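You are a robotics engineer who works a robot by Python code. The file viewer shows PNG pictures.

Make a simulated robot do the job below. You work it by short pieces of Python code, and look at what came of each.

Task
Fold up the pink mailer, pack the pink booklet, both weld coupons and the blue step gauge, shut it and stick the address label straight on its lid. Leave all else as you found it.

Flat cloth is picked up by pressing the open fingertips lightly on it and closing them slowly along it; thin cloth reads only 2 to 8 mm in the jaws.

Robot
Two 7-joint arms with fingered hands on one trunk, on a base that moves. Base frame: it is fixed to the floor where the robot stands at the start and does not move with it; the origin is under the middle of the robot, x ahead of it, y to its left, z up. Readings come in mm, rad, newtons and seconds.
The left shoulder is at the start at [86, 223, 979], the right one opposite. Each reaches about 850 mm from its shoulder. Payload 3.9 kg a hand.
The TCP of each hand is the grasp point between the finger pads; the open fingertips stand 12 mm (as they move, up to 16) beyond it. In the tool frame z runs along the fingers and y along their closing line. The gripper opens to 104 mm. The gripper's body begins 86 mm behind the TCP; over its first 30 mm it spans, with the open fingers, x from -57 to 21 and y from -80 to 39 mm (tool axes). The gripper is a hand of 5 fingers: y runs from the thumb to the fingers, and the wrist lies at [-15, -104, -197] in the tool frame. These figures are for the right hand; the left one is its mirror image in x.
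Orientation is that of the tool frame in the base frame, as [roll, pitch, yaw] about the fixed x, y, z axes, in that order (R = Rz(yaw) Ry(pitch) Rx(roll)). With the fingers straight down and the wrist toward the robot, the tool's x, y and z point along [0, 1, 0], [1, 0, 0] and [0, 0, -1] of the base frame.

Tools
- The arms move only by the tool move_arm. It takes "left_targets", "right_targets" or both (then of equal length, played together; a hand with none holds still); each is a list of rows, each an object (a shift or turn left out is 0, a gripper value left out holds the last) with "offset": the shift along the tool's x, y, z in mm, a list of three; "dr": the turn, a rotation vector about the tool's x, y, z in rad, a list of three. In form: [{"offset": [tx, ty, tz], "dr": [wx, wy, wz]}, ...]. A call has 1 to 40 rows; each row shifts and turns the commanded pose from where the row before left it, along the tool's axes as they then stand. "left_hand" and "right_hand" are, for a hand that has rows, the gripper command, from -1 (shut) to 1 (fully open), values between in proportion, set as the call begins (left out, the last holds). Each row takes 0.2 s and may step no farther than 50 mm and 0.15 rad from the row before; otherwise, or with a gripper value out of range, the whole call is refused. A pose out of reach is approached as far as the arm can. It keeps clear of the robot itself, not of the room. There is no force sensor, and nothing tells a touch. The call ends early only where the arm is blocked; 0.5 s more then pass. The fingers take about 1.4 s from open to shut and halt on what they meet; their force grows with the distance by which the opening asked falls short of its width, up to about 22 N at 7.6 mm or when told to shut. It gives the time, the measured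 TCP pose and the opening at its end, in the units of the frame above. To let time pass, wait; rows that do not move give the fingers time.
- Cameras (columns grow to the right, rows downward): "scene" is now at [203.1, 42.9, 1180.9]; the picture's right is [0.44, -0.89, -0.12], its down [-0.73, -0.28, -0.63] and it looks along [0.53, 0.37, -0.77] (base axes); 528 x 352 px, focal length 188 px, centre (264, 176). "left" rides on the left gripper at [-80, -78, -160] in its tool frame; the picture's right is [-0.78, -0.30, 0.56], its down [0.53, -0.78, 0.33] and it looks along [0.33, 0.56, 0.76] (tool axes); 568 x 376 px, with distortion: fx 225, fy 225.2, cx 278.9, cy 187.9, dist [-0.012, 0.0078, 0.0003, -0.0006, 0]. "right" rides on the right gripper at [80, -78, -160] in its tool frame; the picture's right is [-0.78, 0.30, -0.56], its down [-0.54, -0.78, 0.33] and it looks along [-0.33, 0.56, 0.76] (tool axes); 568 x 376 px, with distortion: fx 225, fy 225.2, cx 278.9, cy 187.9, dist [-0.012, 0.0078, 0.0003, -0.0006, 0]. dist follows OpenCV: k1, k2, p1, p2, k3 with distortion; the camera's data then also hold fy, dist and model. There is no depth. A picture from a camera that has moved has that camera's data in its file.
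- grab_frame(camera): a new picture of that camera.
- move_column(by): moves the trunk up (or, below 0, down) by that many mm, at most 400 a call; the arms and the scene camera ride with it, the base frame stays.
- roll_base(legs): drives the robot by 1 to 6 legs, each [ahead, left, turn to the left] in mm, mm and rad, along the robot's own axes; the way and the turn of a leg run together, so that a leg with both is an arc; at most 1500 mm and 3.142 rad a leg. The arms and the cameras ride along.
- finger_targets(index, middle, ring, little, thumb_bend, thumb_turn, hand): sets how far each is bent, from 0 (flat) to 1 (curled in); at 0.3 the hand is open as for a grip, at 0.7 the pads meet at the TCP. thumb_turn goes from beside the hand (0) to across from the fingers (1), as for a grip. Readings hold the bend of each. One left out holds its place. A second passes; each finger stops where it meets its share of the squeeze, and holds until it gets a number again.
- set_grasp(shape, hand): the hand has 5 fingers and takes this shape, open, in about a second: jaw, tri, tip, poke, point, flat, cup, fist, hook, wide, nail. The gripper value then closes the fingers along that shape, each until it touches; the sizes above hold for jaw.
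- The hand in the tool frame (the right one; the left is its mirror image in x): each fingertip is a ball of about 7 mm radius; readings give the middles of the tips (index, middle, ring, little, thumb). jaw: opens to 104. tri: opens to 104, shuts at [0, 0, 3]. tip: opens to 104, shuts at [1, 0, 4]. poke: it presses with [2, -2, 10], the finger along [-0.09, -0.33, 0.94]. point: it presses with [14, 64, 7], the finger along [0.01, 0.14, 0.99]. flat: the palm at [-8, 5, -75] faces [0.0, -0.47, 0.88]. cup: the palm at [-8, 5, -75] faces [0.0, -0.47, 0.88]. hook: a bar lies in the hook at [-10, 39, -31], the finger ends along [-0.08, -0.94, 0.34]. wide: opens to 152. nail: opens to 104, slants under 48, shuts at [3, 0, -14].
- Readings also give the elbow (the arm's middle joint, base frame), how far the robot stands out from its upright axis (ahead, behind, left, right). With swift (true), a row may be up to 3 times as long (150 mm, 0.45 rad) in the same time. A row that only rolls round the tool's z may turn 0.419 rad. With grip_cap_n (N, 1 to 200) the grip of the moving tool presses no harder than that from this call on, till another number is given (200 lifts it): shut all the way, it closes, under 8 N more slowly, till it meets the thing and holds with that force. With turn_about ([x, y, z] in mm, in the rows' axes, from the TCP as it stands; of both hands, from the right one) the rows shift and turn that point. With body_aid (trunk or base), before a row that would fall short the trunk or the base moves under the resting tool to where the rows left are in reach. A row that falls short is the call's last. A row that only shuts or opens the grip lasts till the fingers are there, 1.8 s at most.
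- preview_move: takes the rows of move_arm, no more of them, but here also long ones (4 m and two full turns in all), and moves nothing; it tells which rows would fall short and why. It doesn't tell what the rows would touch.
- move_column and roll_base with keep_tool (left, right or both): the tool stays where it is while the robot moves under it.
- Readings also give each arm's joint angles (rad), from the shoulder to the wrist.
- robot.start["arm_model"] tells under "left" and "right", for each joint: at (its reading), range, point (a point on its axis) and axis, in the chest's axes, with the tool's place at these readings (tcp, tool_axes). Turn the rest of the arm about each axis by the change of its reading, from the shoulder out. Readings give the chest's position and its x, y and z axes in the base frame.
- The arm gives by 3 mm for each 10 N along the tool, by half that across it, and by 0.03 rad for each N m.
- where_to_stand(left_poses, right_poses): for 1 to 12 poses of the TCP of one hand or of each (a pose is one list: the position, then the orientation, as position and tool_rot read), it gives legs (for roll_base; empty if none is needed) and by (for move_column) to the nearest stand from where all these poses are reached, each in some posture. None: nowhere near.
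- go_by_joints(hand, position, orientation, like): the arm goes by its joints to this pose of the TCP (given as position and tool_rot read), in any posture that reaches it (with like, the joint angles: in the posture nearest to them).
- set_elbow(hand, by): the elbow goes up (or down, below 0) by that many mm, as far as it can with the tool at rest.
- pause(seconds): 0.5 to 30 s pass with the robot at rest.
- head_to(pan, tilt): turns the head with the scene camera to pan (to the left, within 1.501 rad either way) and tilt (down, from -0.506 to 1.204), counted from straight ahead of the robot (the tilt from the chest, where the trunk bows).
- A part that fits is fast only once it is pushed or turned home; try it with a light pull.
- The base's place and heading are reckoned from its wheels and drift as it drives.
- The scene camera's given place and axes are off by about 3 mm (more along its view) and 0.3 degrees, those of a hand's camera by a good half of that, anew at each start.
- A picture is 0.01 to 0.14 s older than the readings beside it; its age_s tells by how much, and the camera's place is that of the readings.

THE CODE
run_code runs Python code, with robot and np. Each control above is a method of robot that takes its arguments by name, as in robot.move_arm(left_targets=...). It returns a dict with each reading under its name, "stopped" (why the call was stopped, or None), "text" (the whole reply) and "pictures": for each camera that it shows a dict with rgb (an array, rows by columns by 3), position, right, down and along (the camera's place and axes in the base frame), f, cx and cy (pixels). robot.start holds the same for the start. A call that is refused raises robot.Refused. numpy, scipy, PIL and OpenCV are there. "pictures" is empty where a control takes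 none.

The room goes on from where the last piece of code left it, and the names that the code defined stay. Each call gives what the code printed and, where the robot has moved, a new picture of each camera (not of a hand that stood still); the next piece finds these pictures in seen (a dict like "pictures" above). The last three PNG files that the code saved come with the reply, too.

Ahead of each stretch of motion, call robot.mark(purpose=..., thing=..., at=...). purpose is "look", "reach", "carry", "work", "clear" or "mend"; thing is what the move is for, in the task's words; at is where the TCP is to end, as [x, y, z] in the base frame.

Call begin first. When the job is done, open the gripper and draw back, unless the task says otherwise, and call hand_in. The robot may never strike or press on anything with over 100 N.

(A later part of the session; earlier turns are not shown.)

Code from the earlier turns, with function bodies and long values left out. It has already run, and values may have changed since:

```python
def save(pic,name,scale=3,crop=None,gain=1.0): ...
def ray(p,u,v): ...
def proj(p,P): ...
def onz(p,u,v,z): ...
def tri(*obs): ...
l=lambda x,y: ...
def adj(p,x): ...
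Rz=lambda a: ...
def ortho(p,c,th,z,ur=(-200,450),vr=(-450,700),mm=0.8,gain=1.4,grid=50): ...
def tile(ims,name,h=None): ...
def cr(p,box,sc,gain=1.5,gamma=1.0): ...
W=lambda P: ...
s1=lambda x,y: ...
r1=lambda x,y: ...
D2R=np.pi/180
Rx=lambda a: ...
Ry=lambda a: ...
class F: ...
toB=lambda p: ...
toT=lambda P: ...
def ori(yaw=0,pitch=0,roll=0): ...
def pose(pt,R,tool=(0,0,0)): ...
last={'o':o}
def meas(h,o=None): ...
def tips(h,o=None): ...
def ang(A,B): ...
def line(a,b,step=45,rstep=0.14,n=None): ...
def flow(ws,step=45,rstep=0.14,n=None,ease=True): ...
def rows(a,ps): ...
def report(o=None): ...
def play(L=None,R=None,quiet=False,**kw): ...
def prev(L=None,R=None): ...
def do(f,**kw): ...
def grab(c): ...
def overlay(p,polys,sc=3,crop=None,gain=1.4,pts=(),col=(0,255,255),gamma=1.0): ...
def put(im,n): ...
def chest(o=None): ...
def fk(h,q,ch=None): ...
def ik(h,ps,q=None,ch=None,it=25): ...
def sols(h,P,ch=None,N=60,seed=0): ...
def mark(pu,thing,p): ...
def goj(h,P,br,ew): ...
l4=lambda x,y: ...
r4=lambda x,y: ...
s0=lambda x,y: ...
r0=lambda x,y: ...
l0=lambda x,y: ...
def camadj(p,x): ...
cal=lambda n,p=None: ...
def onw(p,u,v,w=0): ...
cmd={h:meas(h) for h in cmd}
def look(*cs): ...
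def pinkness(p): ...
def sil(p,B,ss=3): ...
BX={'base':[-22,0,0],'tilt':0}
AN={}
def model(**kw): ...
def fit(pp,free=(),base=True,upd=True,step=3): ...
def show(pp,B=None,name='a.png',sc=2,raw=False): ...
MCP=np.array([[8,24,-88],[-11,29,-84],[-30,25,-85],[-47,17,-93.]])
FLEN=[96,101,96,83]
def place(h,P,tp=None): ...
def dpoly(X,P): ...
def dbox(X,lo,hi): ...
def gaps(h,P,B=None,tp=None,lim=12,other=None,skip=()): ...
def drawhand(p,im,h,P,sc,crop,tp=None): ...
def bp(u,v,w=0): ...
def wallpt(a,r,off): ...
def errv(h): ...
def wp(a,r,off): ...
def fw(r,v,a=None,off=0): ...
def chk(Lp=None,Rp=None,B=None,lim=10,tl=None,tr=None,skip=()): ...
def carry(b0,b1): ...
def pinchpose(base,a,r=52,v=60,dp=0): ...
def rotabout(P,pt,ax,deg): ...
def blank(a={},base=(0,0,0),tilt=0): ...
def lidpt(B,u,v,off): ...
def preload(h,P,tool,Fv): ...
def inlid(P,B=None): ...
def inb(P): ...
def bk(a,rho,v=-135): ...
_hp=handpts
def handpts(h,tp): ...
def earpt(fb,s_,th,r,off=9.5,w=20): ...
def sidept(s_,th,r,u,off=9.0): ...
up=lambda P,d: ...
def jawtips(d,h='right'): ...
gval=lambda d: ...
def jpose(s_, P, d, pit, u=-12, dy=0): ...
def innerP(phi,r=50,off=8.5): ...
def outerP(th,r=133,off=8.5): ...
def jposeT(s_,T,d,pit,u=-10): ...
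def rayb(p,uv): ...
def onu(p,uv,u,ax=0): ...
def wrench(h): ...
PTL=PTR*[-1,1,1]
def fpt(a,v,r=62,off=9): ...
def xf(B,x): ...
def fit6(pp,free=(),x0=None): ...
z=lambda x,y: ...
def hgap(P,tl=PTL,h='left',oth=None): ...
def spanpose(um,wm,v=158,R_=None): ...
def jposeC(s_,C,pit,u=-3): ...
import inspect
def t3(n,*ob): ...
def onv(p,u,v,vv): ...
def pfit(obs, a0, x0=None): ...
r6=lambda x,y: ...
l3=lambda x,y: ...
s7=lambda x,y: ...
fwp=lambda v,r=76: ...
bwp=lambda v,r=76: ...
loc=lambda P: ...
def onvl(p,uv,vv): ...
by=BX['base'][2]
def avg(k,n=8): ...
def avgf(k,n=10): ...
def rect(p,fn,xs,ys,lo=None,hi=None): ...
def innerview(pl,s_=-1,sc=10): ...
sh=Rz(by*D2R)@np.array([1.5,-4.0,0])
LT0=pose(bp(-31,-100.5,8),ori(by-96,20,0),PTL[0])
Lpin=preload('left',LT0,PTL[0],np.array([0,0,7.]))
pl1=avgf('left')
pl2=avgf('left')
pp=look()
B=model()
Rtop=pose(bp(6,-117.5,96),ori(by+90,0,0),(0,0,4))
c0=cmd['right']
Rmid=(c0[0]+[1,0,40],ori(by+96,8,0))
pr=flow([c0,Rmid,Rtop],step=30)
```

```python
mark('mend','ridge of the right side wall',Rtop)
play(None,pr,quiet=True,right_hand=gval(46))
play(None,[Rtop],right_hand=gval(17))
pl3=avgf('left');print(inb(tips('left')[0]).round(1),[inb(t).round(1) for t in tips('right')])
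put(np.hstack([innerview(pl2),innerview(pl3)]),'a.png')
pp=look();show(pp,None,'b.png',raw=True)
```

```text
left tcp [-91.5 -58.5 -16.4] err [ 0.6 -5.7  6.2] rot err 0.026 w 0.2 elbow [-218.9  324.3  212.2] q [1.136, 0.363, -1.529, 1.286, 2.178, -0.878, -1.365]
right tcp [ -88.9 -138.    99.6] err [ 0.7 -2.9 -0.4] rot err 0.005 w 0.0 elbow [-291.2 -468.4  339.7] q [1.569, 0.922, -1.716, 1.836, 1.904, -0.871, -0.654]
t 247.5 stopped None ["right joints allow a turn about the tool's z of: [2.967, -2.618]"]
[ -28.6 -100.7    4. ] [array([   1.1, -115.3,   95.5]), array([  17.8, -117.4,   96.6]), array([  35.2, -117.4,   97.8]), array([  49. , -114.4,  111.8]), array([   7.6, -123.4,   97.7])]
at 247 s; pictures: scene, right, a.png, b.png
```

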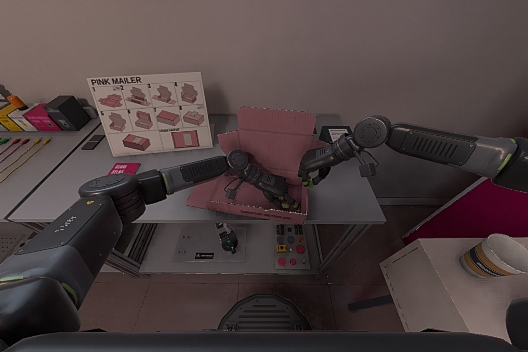

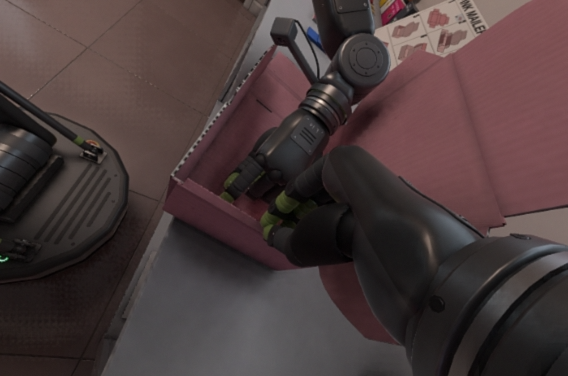

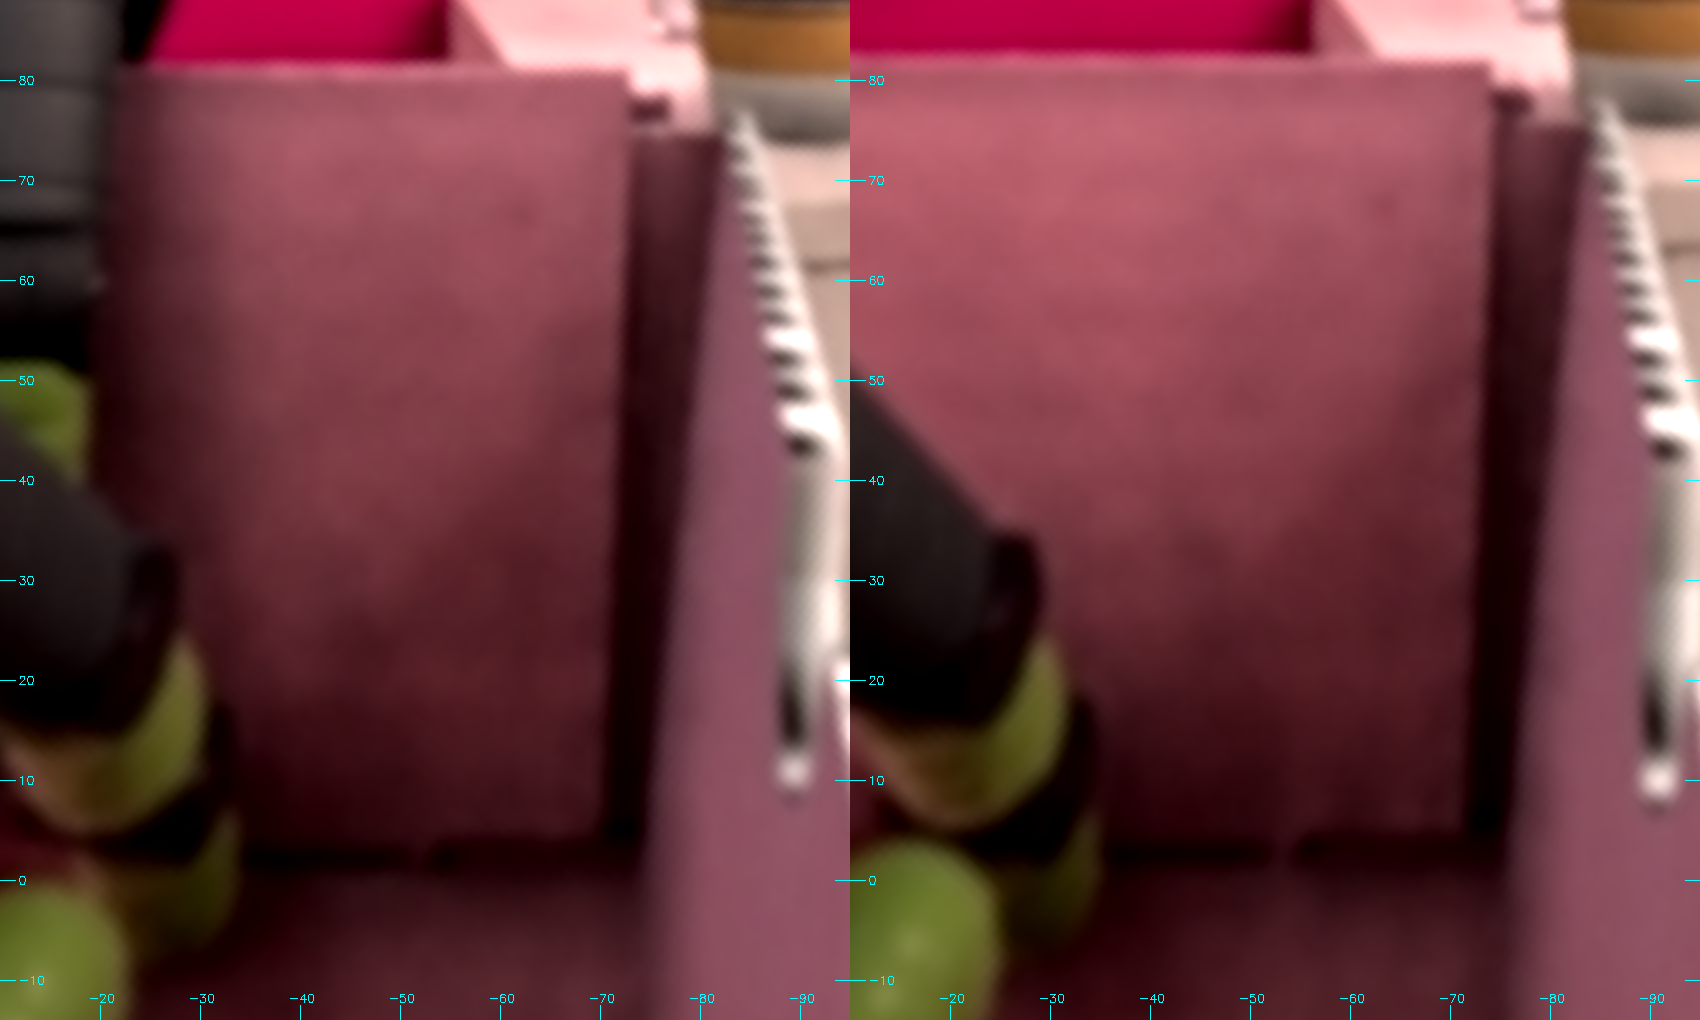

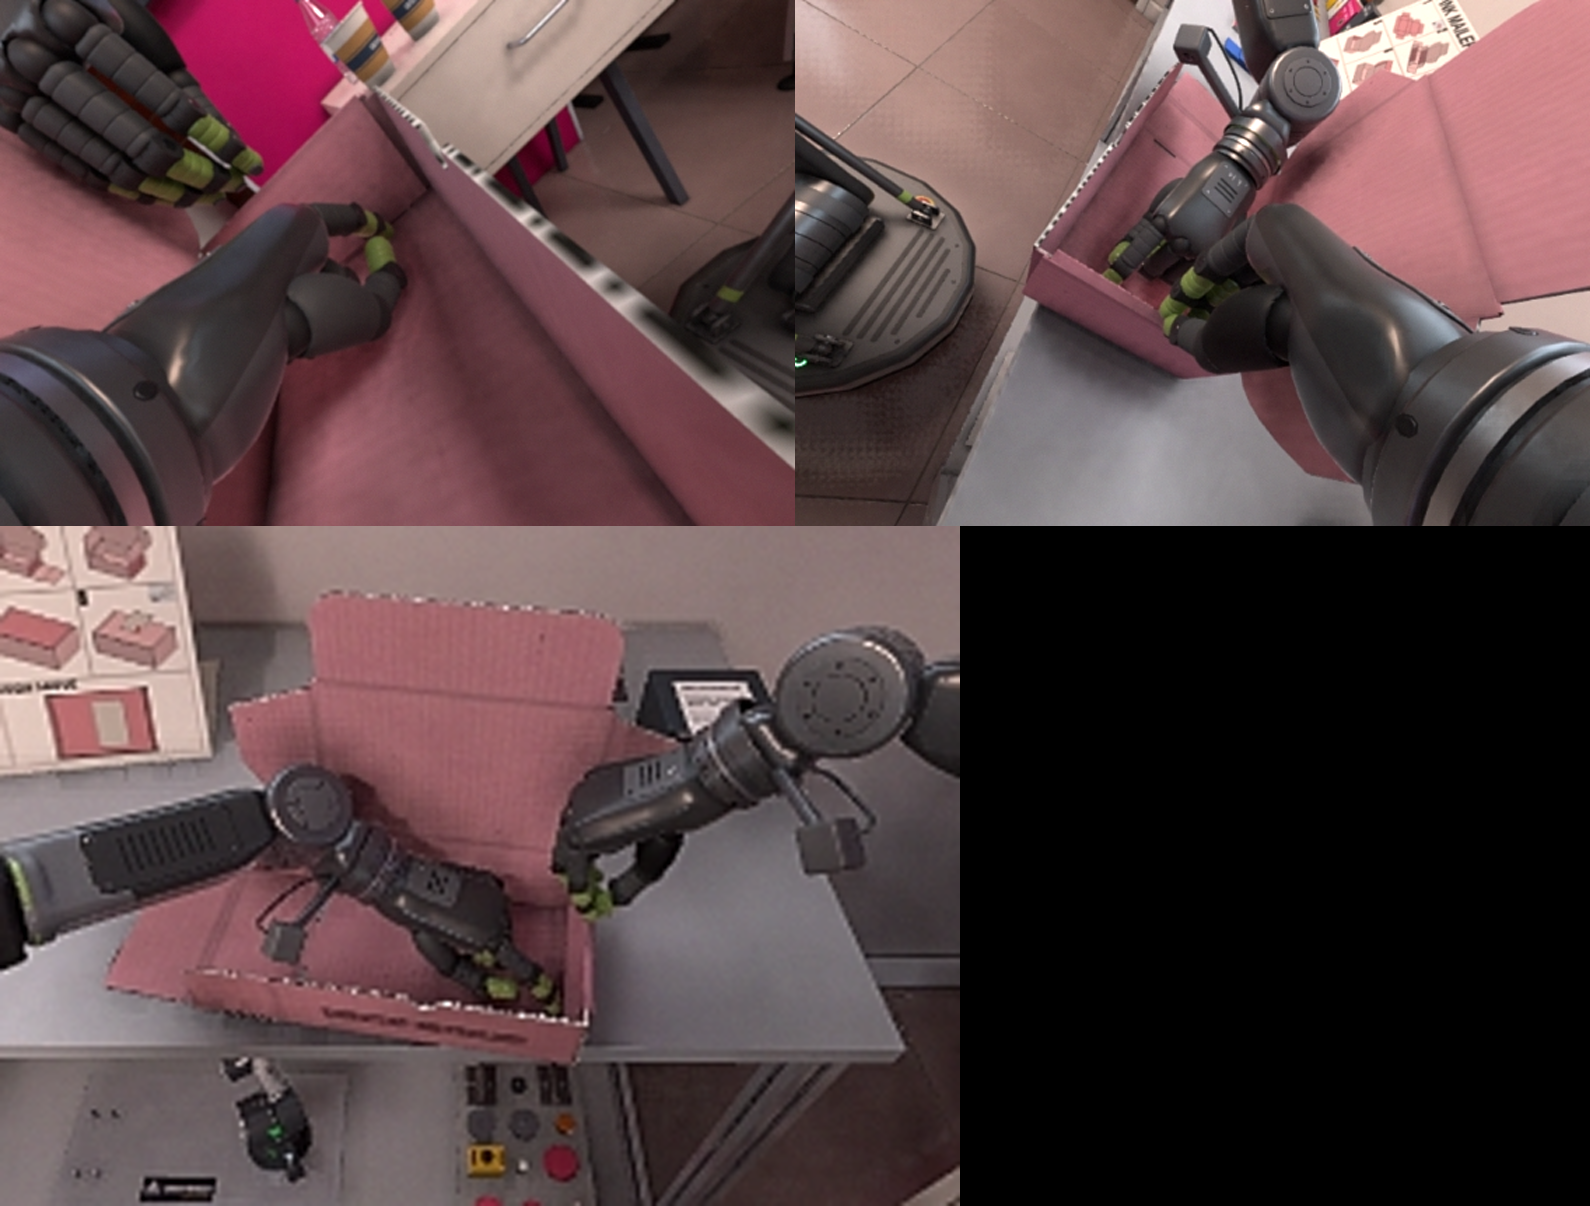

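```python
LT1=pose(bp(-30,-91,11),ori(by-96,20,0),PTL[0])
mark('clear','right inner panel',LT1)
play([pose(bp(-30,-99,9),ori(by-96,20,0),PTL[0]),LT1],None)
pl4=avgf('left');print(inb(tips('left')[0]).round(1))
put(np.hstack([innerview(pl3),innerview(pl4)]),'a.png')
```

```text
left tcp [-92.5 -54.5 -11.5] err [-0.1 -4.2 -1.3] rot err 0.006 w 95.9 elbow [-219.5  328.9  210. ] q [1.124, 0.384, -1.503, 1.299, 2.196, -0.895, -1.375]
right tcp [ -88.7 -137.6   99.7] err [ 0.8 -2.6 -0.3] rot err 0.005 w 0.0 elbow [-291.2 -468.4  339.7] q [1.569, 0.922, -1.716, 1.838, 1.902, -0.869, -0.653]
t 248.4 stopped None ["left joints allow a turn about the tool's z of: [1.92, -0.524]"]
[-27.4 -85.5   3.1]
at 248 s; pictures: scene, left, a.png
```

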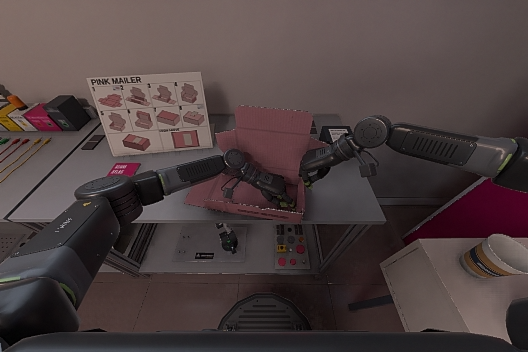

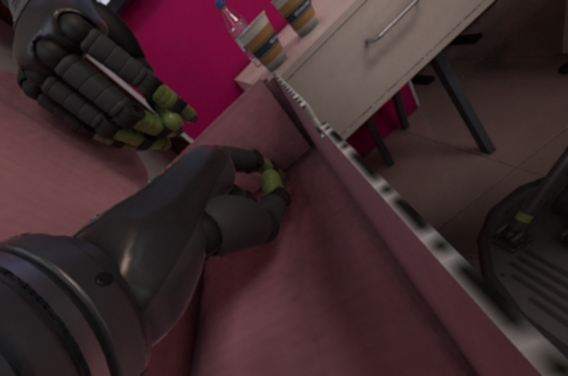

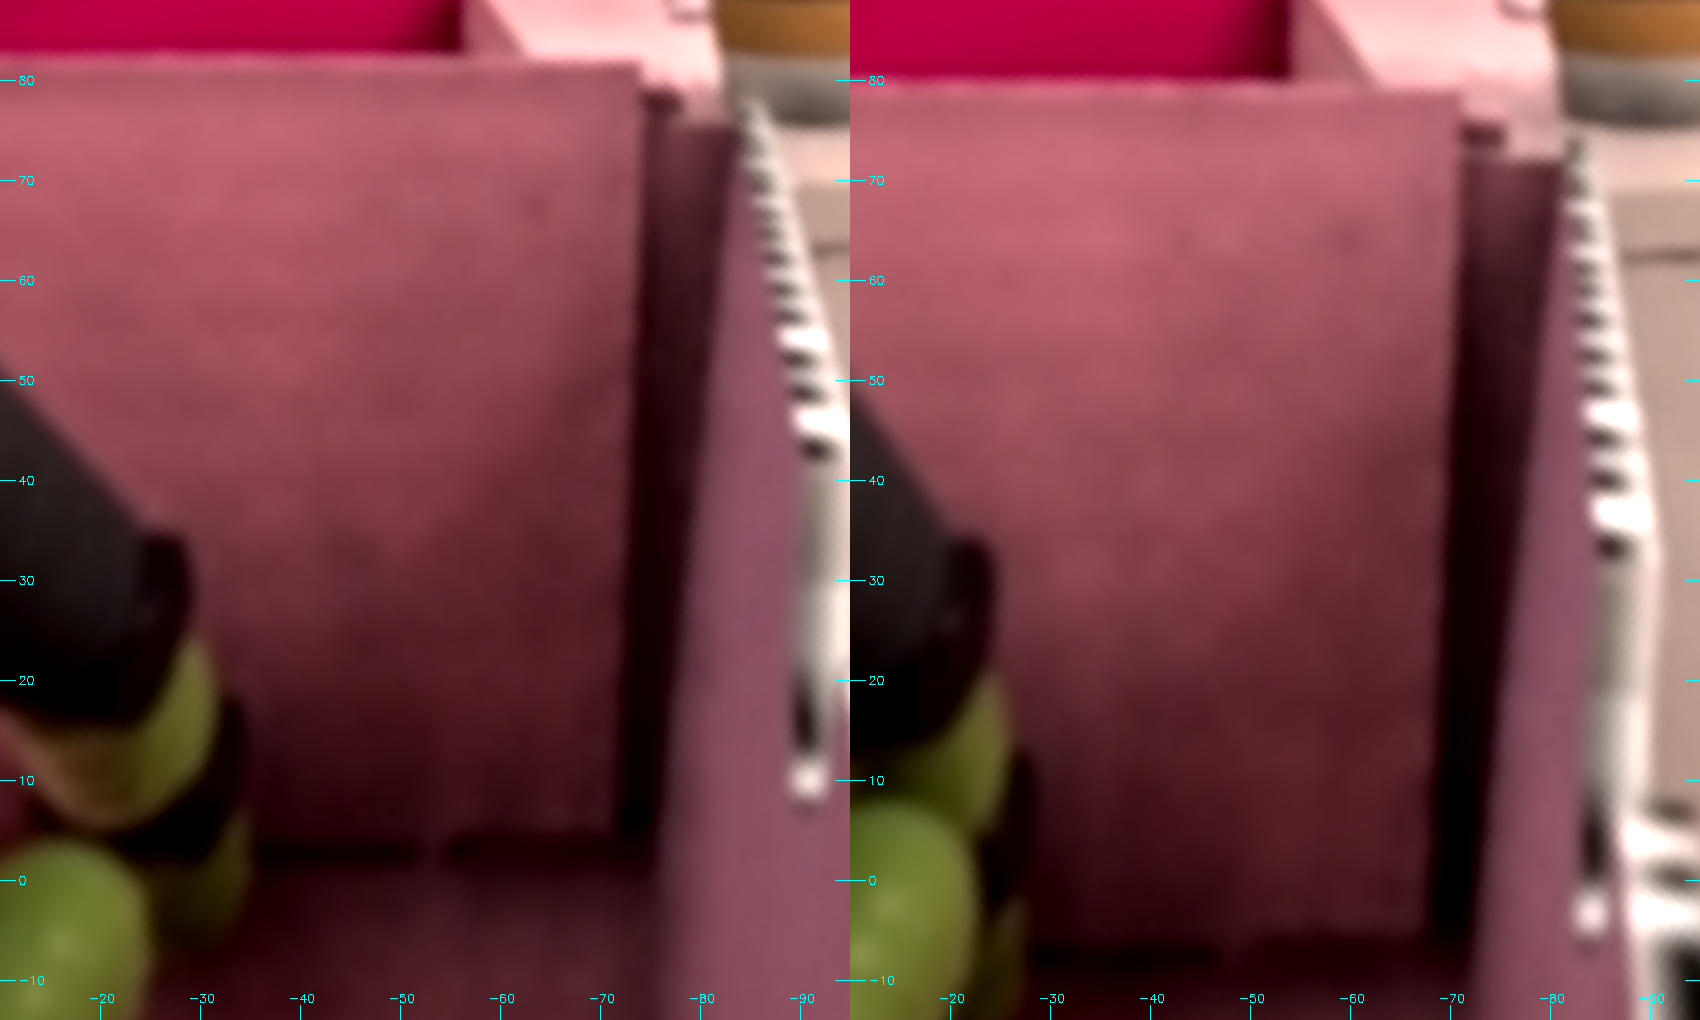

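```python
print(last['o']['left_fingertips'])
LT2=up(LT1,22)
play([up(LT1,10),LT2],None)
pl5=avgf('left');print(inb(tips('left')[0]).round(1),last['o']['left_fingertips'])
put(np.hstack([innerview(pl4),innerview(pl5)]),'a.png')
pp=look();fit(pp,['b']);show(pp,None,'b.png')
```

```text
[[-12.1, 50.4, 3.1], [9.7, -8.0, -57.0], [24.9, -9.9, -62.9], [36.5, -11.0, -66.5], [-17.9, 30.8, -27.1]]
left tcp [-94.4 -52.6  10. ] err [-2.  -2.3 -1.8] rot err 0.005 w 95.9 elbow [-217.8  338.2  227.4] q [1.173, 0.405, -1.522, 1.351, 2.201, -0.888, -1.33]
right tcp [ -88.6 -137.6   99.4] err [ 0.9 -2.6 -0.6] rot err 0.005 w 0.0 elbow [-290.1 -468.2  341.7] q [1.567, 0.922, -1.716, 1.838, 1.901, -0.867, -0.654]
t 249.3 stopped None ["left joints allow a turn about the tool's z of: [2.094, -0.524]"]
[-32.7 -91.1  28.9] [[-14.2, 59.0, 1.2], [9.7, -8.0, -57.0], [24.9, -9.9, -62.9], [36.5, -11.0, -66.5], [-17.9, 30.8, -27.1]]
base [-74.4 -28.5  -7.7] tilt 0 {'f': 84.5, 'fl': 0.0, 'b': 90.2, 'lid': -0.6, 'ebR': 90.0, 'efR': 90.0, 'oR': 90.0, 'iR': 180.0}
at 250 s; pictures: scene, left, a.png, b.png
```

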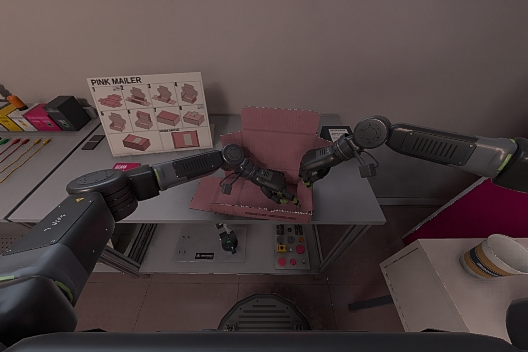

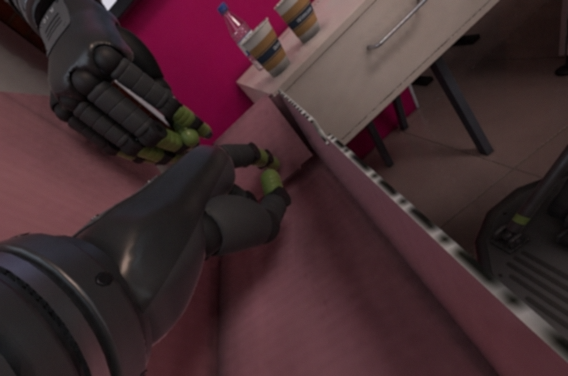

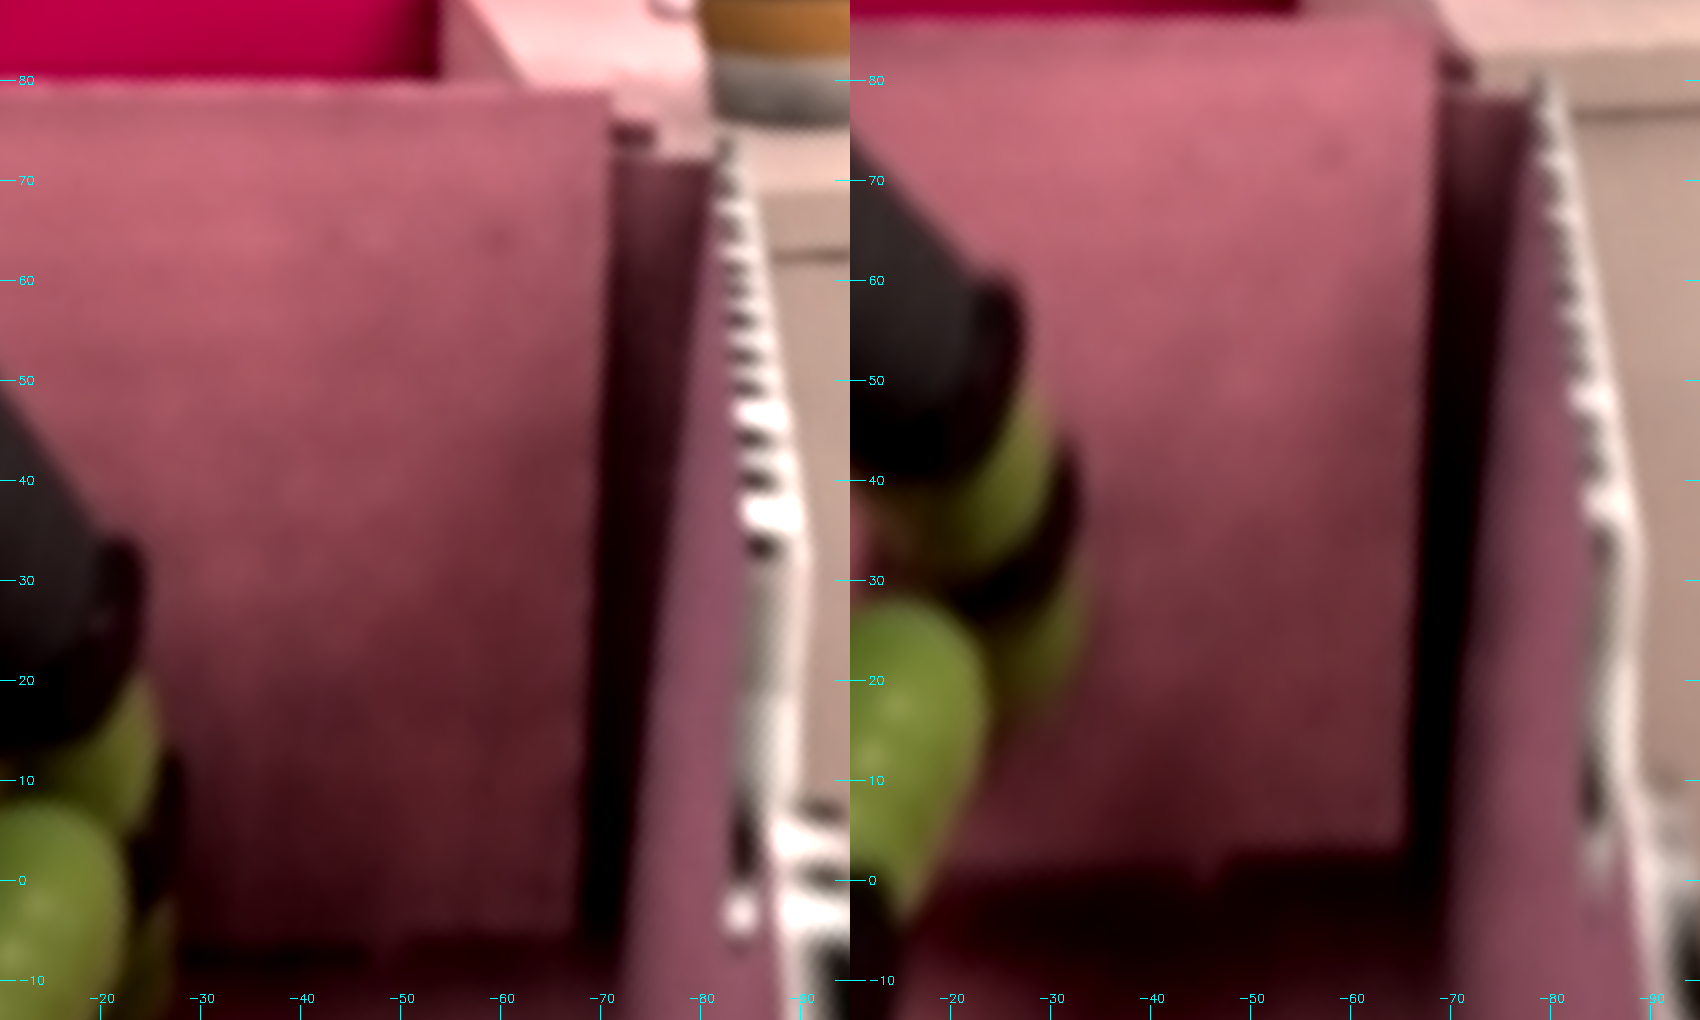

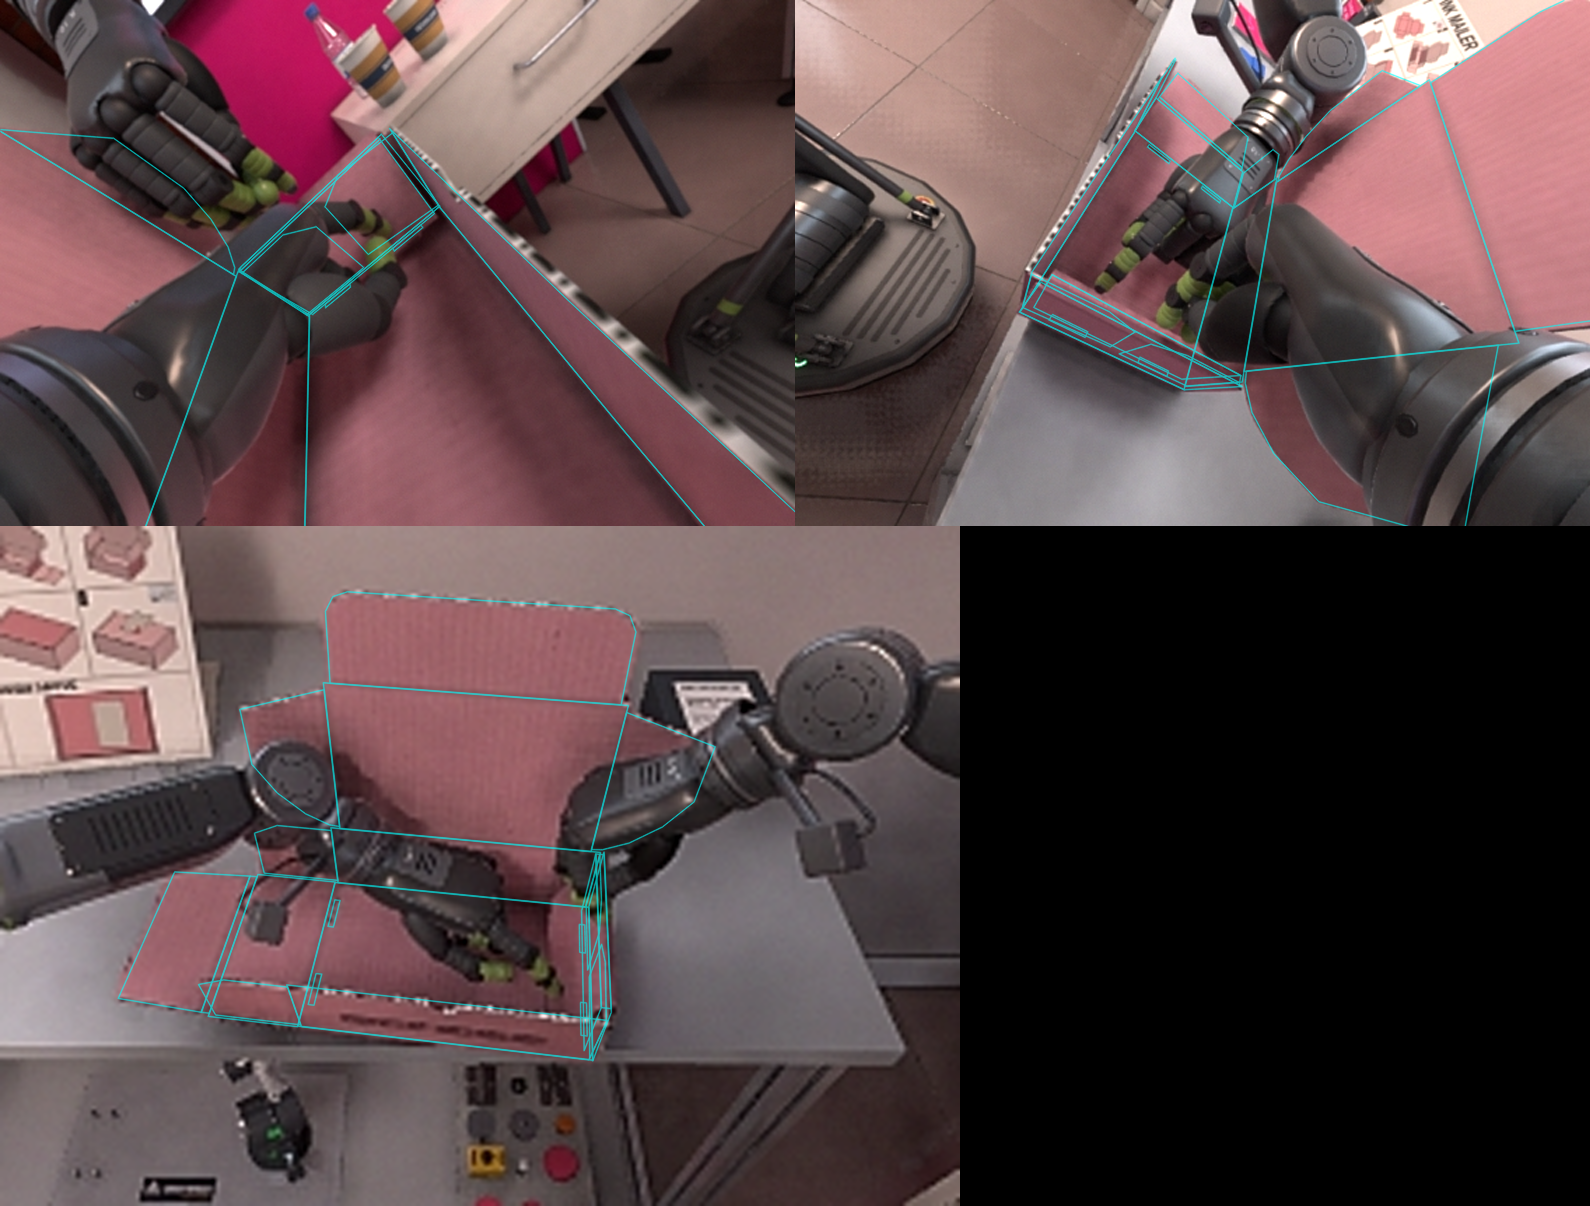

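```python
by=BX['base'][2]
pr_=avgf('right');pl=avgf('left')
cR=proj(pr_,toB(bp(-40,-118,78)))[0];cL=proj(pl,toB(bp(-40,-114,78)))[0];print(cR,cL)
bR=(150,170,290,290);bL=(200,70,340,190)
put(np.hstack([cr(pr_,bR,6,2.0),cr(pl,bL,6,2.2)]),'a.png')
print([inb(t).round(1) for t in tips('right')],inb(tips('left')[0]).round(1))
```

```text
[220.1 221.1] [243.8 122.3]
[array([  -7.6, -111.9,   97.9]), array([  11.4, -113.8,   99.3]), array([  28.6, -108.1,   97.6]), array([  42.4, -105.6,  111.6]), array([  0.6, -95. , 105.9])] [-38.6 -79.9  28.9]
at 250 s; pictures: a.png
```

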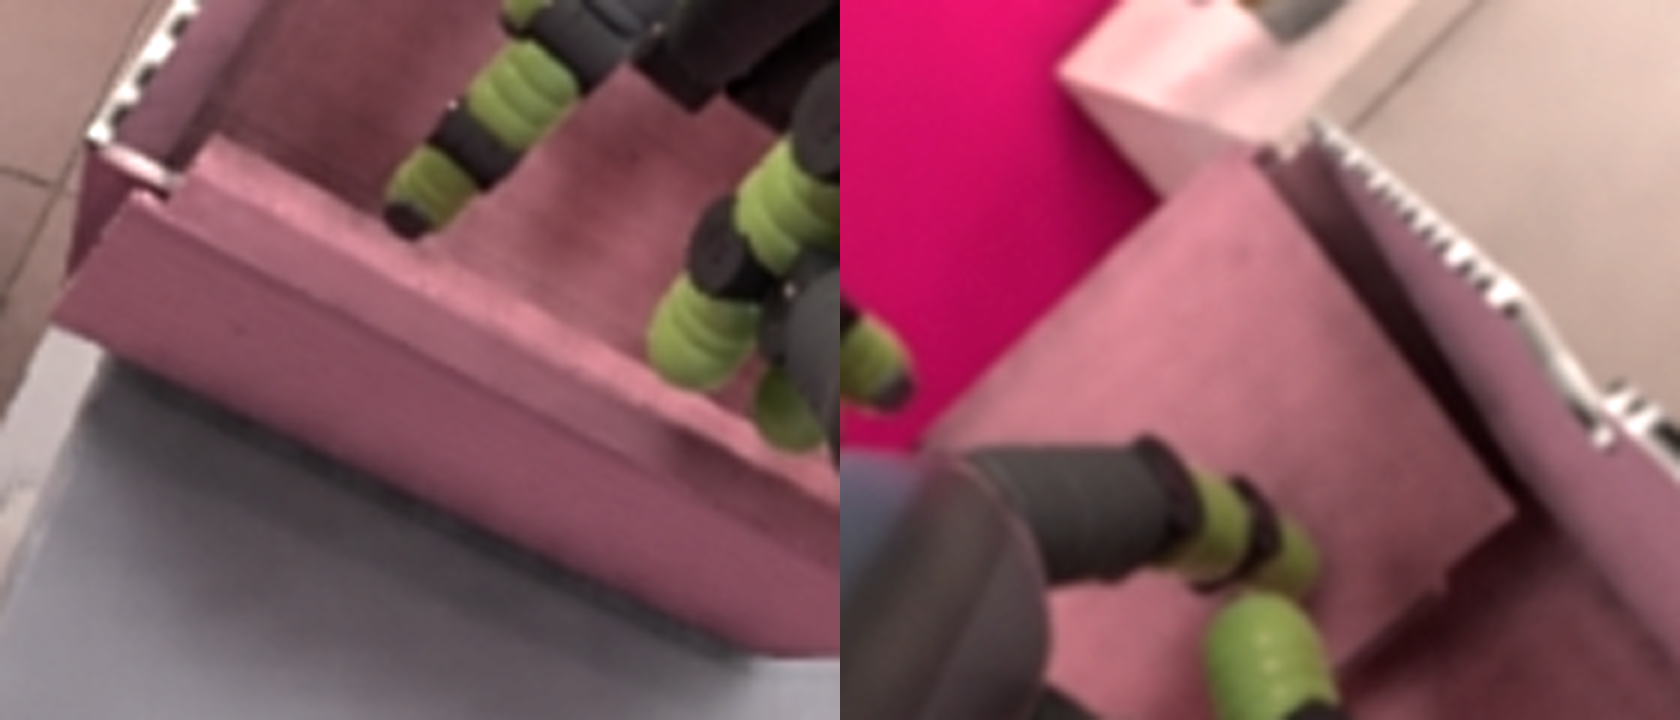

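```python
t3('inner top',(pr_,181.2,198.3),(pl,268.7,93.8))
t3('outer top',(pr_,172.8,202.2),(pl,271.3,95))
t3('inner bottom',(pr_,186.3,192.5),(pl,313,155.8))
t3('front top',(pr_,165,193.5),(pl,278.3,91.7))
for n,uv,w in [('inner top2',(150+670/6,170+428/6),80),('outer top2',(150+655/6,170+470/6),76),('outer bot',(150+50/6,170+322/6),-2),('outer bot2',(150+760/6,170+655/6),-2)]: print(n,inb(onw(pr_,*uv,w)).round(1))
print(last['o']['right_fingertips'],[k for k in last['o'] if 'bend' in k or 'finger' in k])
print({k:last['o'][k] for k in last['o'] if 'bend' in k})
```

```text
inner top [ -76.2 -117.3   80.7] [0.3 0.3]
outer top [ -78.6 -121.8   77. ] [0.9 0.9]
inner bottom [-72.  -83.2  14.9] [0.3 0.3]
front top [ -86.3 -118.1   75.6] [1.4 1.4]
inner top2 [   1.5 -117.4   80. ]
outer top2 [   3.2 -122.8   76. ]
outer bot [ -79.1 -121.1   -2. ]
outer bot2 [  77.3 -121.1   -2. ]
[[8.0, -2.1, 1.5], [-11.0, -3.4, 0.1], [-28.0, 2.8, 1.9], [-41.8, 5.8, -12.1], [0.4, 15.1, -6.4]] ['left_bend', 'left_fingertips', 'right_bend', 'right_fingertips']
{'left_bend': [0.32, 1.0, 1.0, 1.0, 0.99, 0.87], 'right_bend': [0.72, 0.73, 0.71, 0.71, 0.78, 1.0]}
at 250 s; pictures: none, as the robot has not moved
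```

```python
Rh1=pose(bp(4,-122,112),ori(by+90,10,0),(0,0,4))
mark('mend','ridge of the right side wall',Rh1)
play(None,line(cmd['right'],Rh1,n=2),quiet=True,right_hand=gval(45))
do('set_grasp',shape='fist',hand='right');report()
FI=np.array(last['o']['right_fingertips']);print(FI,last['o']['right_bend'])
pp=look();put(np.hstack([cr(pp['left'],(0,0,300,220),3,2.2),np.pad(cr(pp['right'],(150,120,420,320),3,2.2),((0,60),(0,0),(0,0)))]),'a.png')
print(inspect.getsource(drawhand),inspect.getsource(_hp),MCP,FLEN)
```

```text
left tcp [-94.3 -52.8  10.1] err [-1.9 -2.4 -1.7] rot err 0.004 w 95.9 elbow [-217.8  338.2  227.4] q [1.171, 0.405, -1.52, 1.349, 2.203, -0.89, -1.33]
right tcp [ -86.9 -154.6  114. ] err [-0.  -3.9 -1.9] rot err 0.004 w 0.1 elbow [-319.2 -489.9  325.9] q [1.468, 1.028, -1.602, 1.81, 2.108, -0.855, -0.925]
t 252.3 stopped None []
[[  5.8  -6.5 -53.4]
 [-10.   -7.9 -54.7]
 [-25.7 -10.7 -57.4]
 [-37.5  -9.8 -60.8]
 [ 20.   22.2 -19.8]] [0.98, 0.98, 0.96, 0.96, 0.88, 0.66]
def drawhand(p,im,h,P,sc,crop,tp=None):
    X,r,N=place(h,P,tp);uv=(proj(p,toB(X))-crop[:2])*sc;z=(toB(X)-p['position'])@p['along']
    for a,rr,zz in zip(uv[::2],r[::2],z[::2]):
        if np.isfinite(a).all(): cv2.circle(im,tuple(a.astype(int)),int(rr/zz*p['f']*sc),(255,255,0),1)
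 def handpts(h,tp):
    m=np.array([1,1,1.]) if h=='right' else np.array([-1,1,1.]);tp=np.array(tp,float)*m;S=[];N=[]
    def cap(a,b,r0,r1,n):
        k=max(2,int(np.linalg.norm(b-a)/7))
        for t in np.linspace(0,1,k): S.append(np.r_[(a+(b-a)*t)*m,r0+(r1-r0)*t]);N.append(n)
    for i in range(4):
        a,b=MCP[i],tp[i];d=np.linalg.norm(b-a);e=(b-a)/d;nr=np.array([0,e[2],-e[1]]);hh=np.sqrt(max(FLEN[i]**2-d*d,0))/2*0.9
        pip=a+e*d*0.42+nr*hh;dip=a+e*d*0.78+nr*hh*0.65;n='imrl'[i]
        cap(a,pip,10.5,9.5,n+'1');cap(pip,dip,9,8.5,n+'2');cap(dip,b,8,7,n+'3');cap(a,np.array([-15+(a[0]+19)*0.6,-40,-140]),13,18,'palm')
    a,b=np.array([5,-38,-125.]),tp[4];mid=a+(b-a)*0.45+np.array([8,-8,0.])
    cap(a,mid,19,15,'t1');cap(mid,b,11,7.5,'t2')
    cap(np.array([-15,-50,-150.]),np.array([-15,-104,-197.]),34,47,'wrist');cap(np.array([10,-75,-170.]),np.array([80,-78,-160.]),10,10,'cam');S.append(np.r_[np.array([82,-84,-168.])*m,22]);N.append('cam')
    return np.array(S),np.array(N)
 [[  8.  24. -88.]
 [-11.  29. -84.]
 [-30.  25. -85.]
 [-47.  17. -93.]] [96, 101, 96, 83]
at 252 s; pictures: scene, right, left, a.png
```

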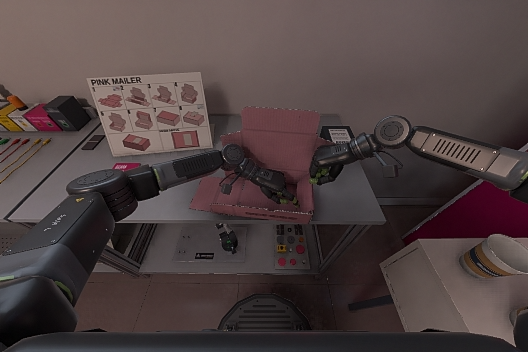

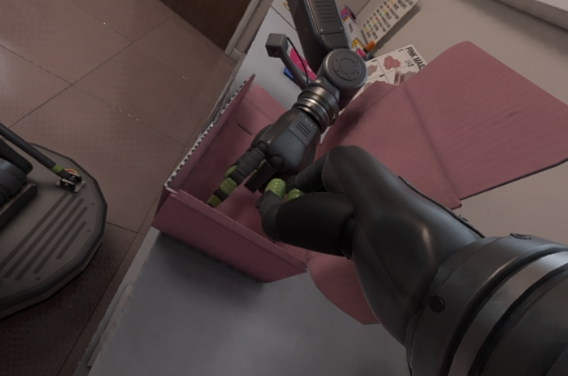

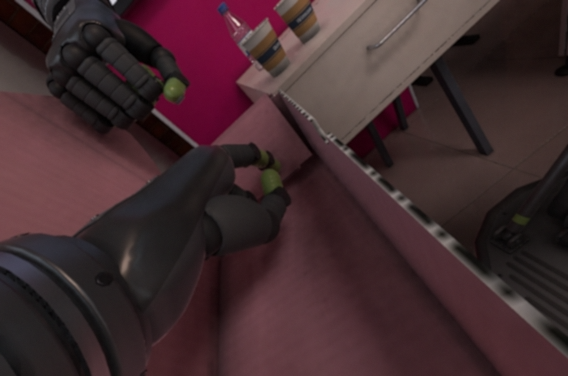

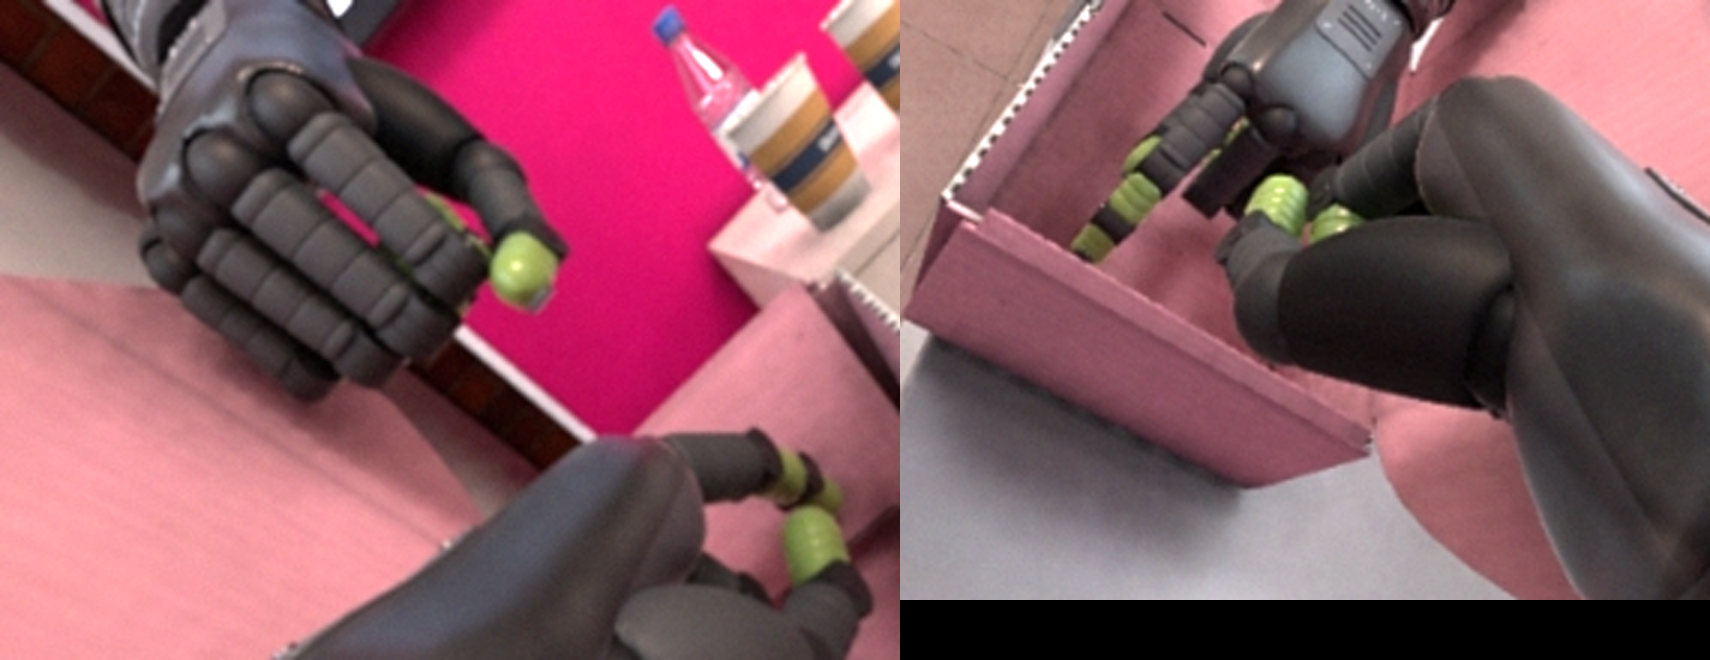

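```python
do('finger_targets',index=1,middle=1,ring=1,little=1,thumb_bend=0.45,thumb_turn=1.0,hand='right')
FI=np.array(last['o']['right_fingertips']);print(FI,last['o']['right_bend'],last['o']['time_s'])
pp=look();put(np.hstack([cr(pp['left'],(0,0,300,220),3,2.2),np.pad(cr(pp['right'],(200,130,380,290),4,2.6),((0,20),(0,0),(0,0)))]),'a.png')
def intool(h,X): m=meas(h);return (m[1].T@(X-m[0])).round(1)
def ontoolx(p,uv,h,x):
    m=meas(h);o,d=ray(p,*uv);a=m[1].T@(toT(o)-m[0]);b=m[1].T@(toT(o+100*d)-m[0]);e=b-a;return (a+e*(x-a[0])/e[0]).round(1)
```

```text
[[  6.1  -5.9 -58. ]
 [ -9.3  -7.3 -57.2]
 [-24.   -9.9 -63. ]
 [-37.1  -9.6 -67.8]
 [ -0.5 -38.4   3.4]] [1.0, 1.0, 1.0, 1.0, 0.39, 1.0] 254.4
at 254 s; pictures: scene, right, a.png
```

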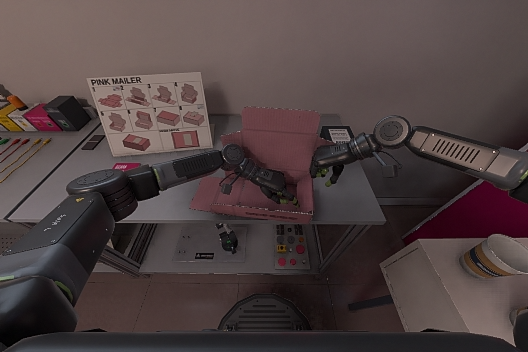

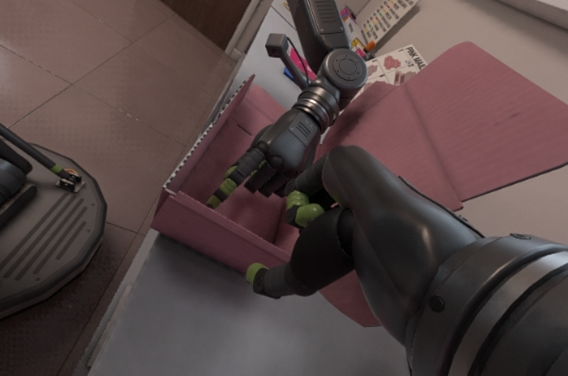

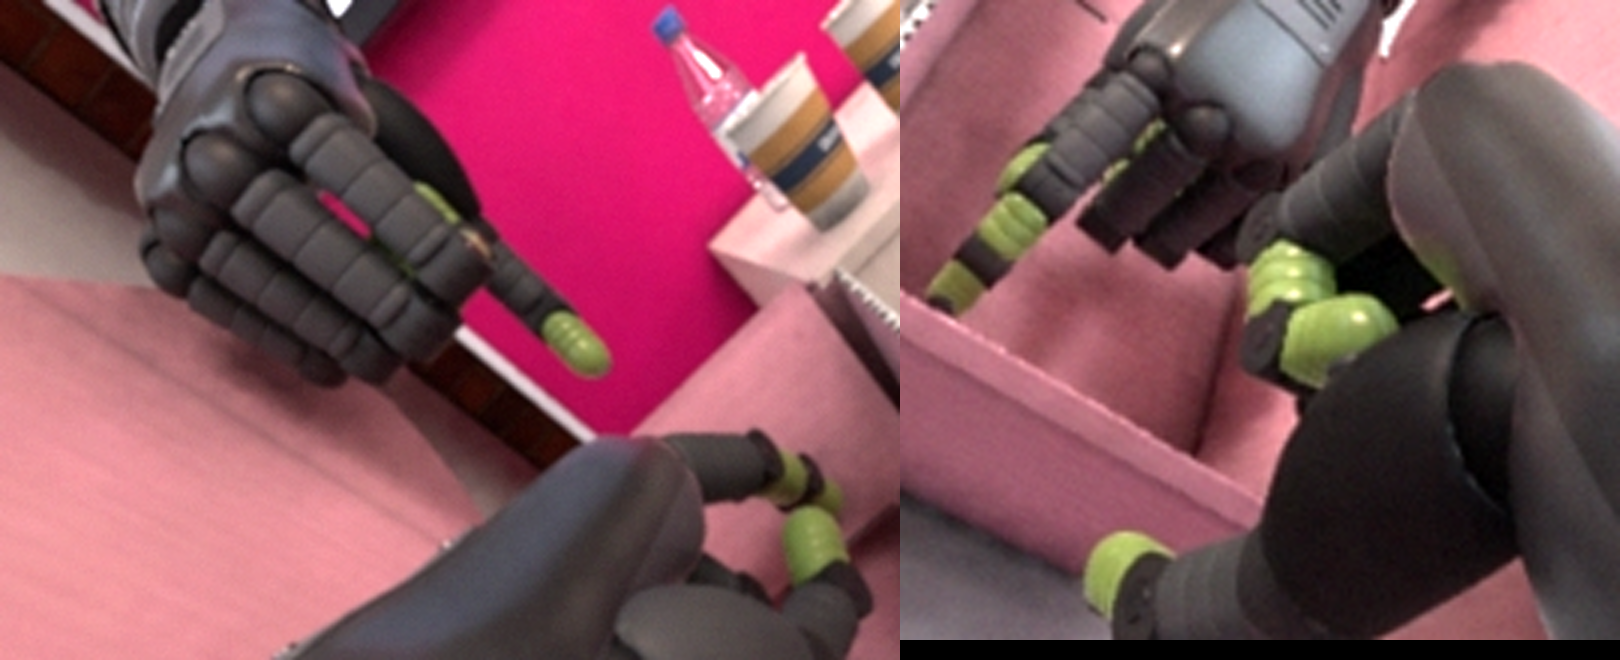

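```python
print(ontoolx(pp['right'],(291.3,187),'right',15),ontoolx(pp['right'],(290.5,213.8),'right',14),'tip',ontoolx(pp['right'],(200+1370/4-225,130+320/4),'right',6))
for uv,x_ in(((470/3,295/3),7),((430/3,350/3),-10),((372/3,380/3),-26),((325/3,380/3),-40),((590/3,360/3),0)): print(ontoolx(pp['left'],uv,'right',x_))
def onplane_tool(p,uv,h,ax,val):
    m=meas(h);o,d=ray(p,*uv);a=m[1].T@(toT(o)-m[0]);b=m[1].T@(toT(o+100*d)-m[0]);e=b-a;return (a+e*(val-a[ax])/e[ax]).round(1)
for uv in((470/3,295/3),(430/3,355/3),(372/3,383/3),(325/3,383/3)): print(onplane_tool(pp['left'],uv,'right',1,20))
print(onplane_tool(pp['left'],(590/3,360/3),'right',1,-38.4))
```

```text
[ 15.   25.3 -32.9] [ 14.   -2.2 -43. ] tip [  6.    0.2 -60.9]
[  7.  27. -28.]
[-10.   35.3 -24.5]
[-26.   40.2 -28.8]
[-40.   32.1 -39.2]
[  0.  -34.6   2.1]
[  4.5  20.  -29.5]
[-18.1  20.  -26.8]
[-37.7  20.  -33. ]
[-47.8  20.  -42. ]
[ -1.1 -38.4   1.8]
at 254 s; pictures: none, as the robot has not moved
```

```python
KP=np.array([-10,17,-25.])
K0=pose(bp(14,-117,80),ori(by+90,18,0),KP)
Kf=lambda f:preload('right',K0,KP,[0,0,f])
LF=lambda v,w=12:pose(bp(-36,v,w),ori(by-96,20,0),PTL[0])
print(gaps('right',K0,model(),FI,10),hgap(LF(-114),PTL,'left',place('right',K0,FI)))
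pr=line(cmd['right'],up(K0,12),n=3)+[up(K0,3),Kf(5),Kf(12)]
pr2=[Kf(f) for f in(15,18,21,25,25)];pl_=line(cmd['left'],LF(-113),n=4)
o=prev(None,pr+pr2)
if 'short' not in o['text']:
    mark('work','ridge and foot of the right inner panel',K0)
    play(None,pr,quiet=True)
    m=meas('right');print('knuckle',inb(m[0]+m[1]@KP).round(1),wrench('right'))
    pl6=avgf('left');pp=look();show(pp,None,'b.png')
```

```text
[] (29, 'palm', 'm1', [13.0, -55.0, 79.0])
every row is in reach
right fingertips at the last pose, as now bent (base frame): [[476.0, -69.0, 963.0], [492.0, -67.0, 962.0], [506.0, -68.0, 967.0], [519.0, -66.0, 971.0], [487.0, -89.0, 897.0]]
knuckle [  14.3 -124.6   79.5] ('wrist shift', array([-2. , -2.5,  9.1]), 'moment Nm', array([ 0.7, -0.6,  0.1]), 'wrist', array([  17., -288.,  212.]), 'tcp shift', array([ 0.7,  0.9, 12.1]))
at 256 s; pictures: scene, right, b.png
```

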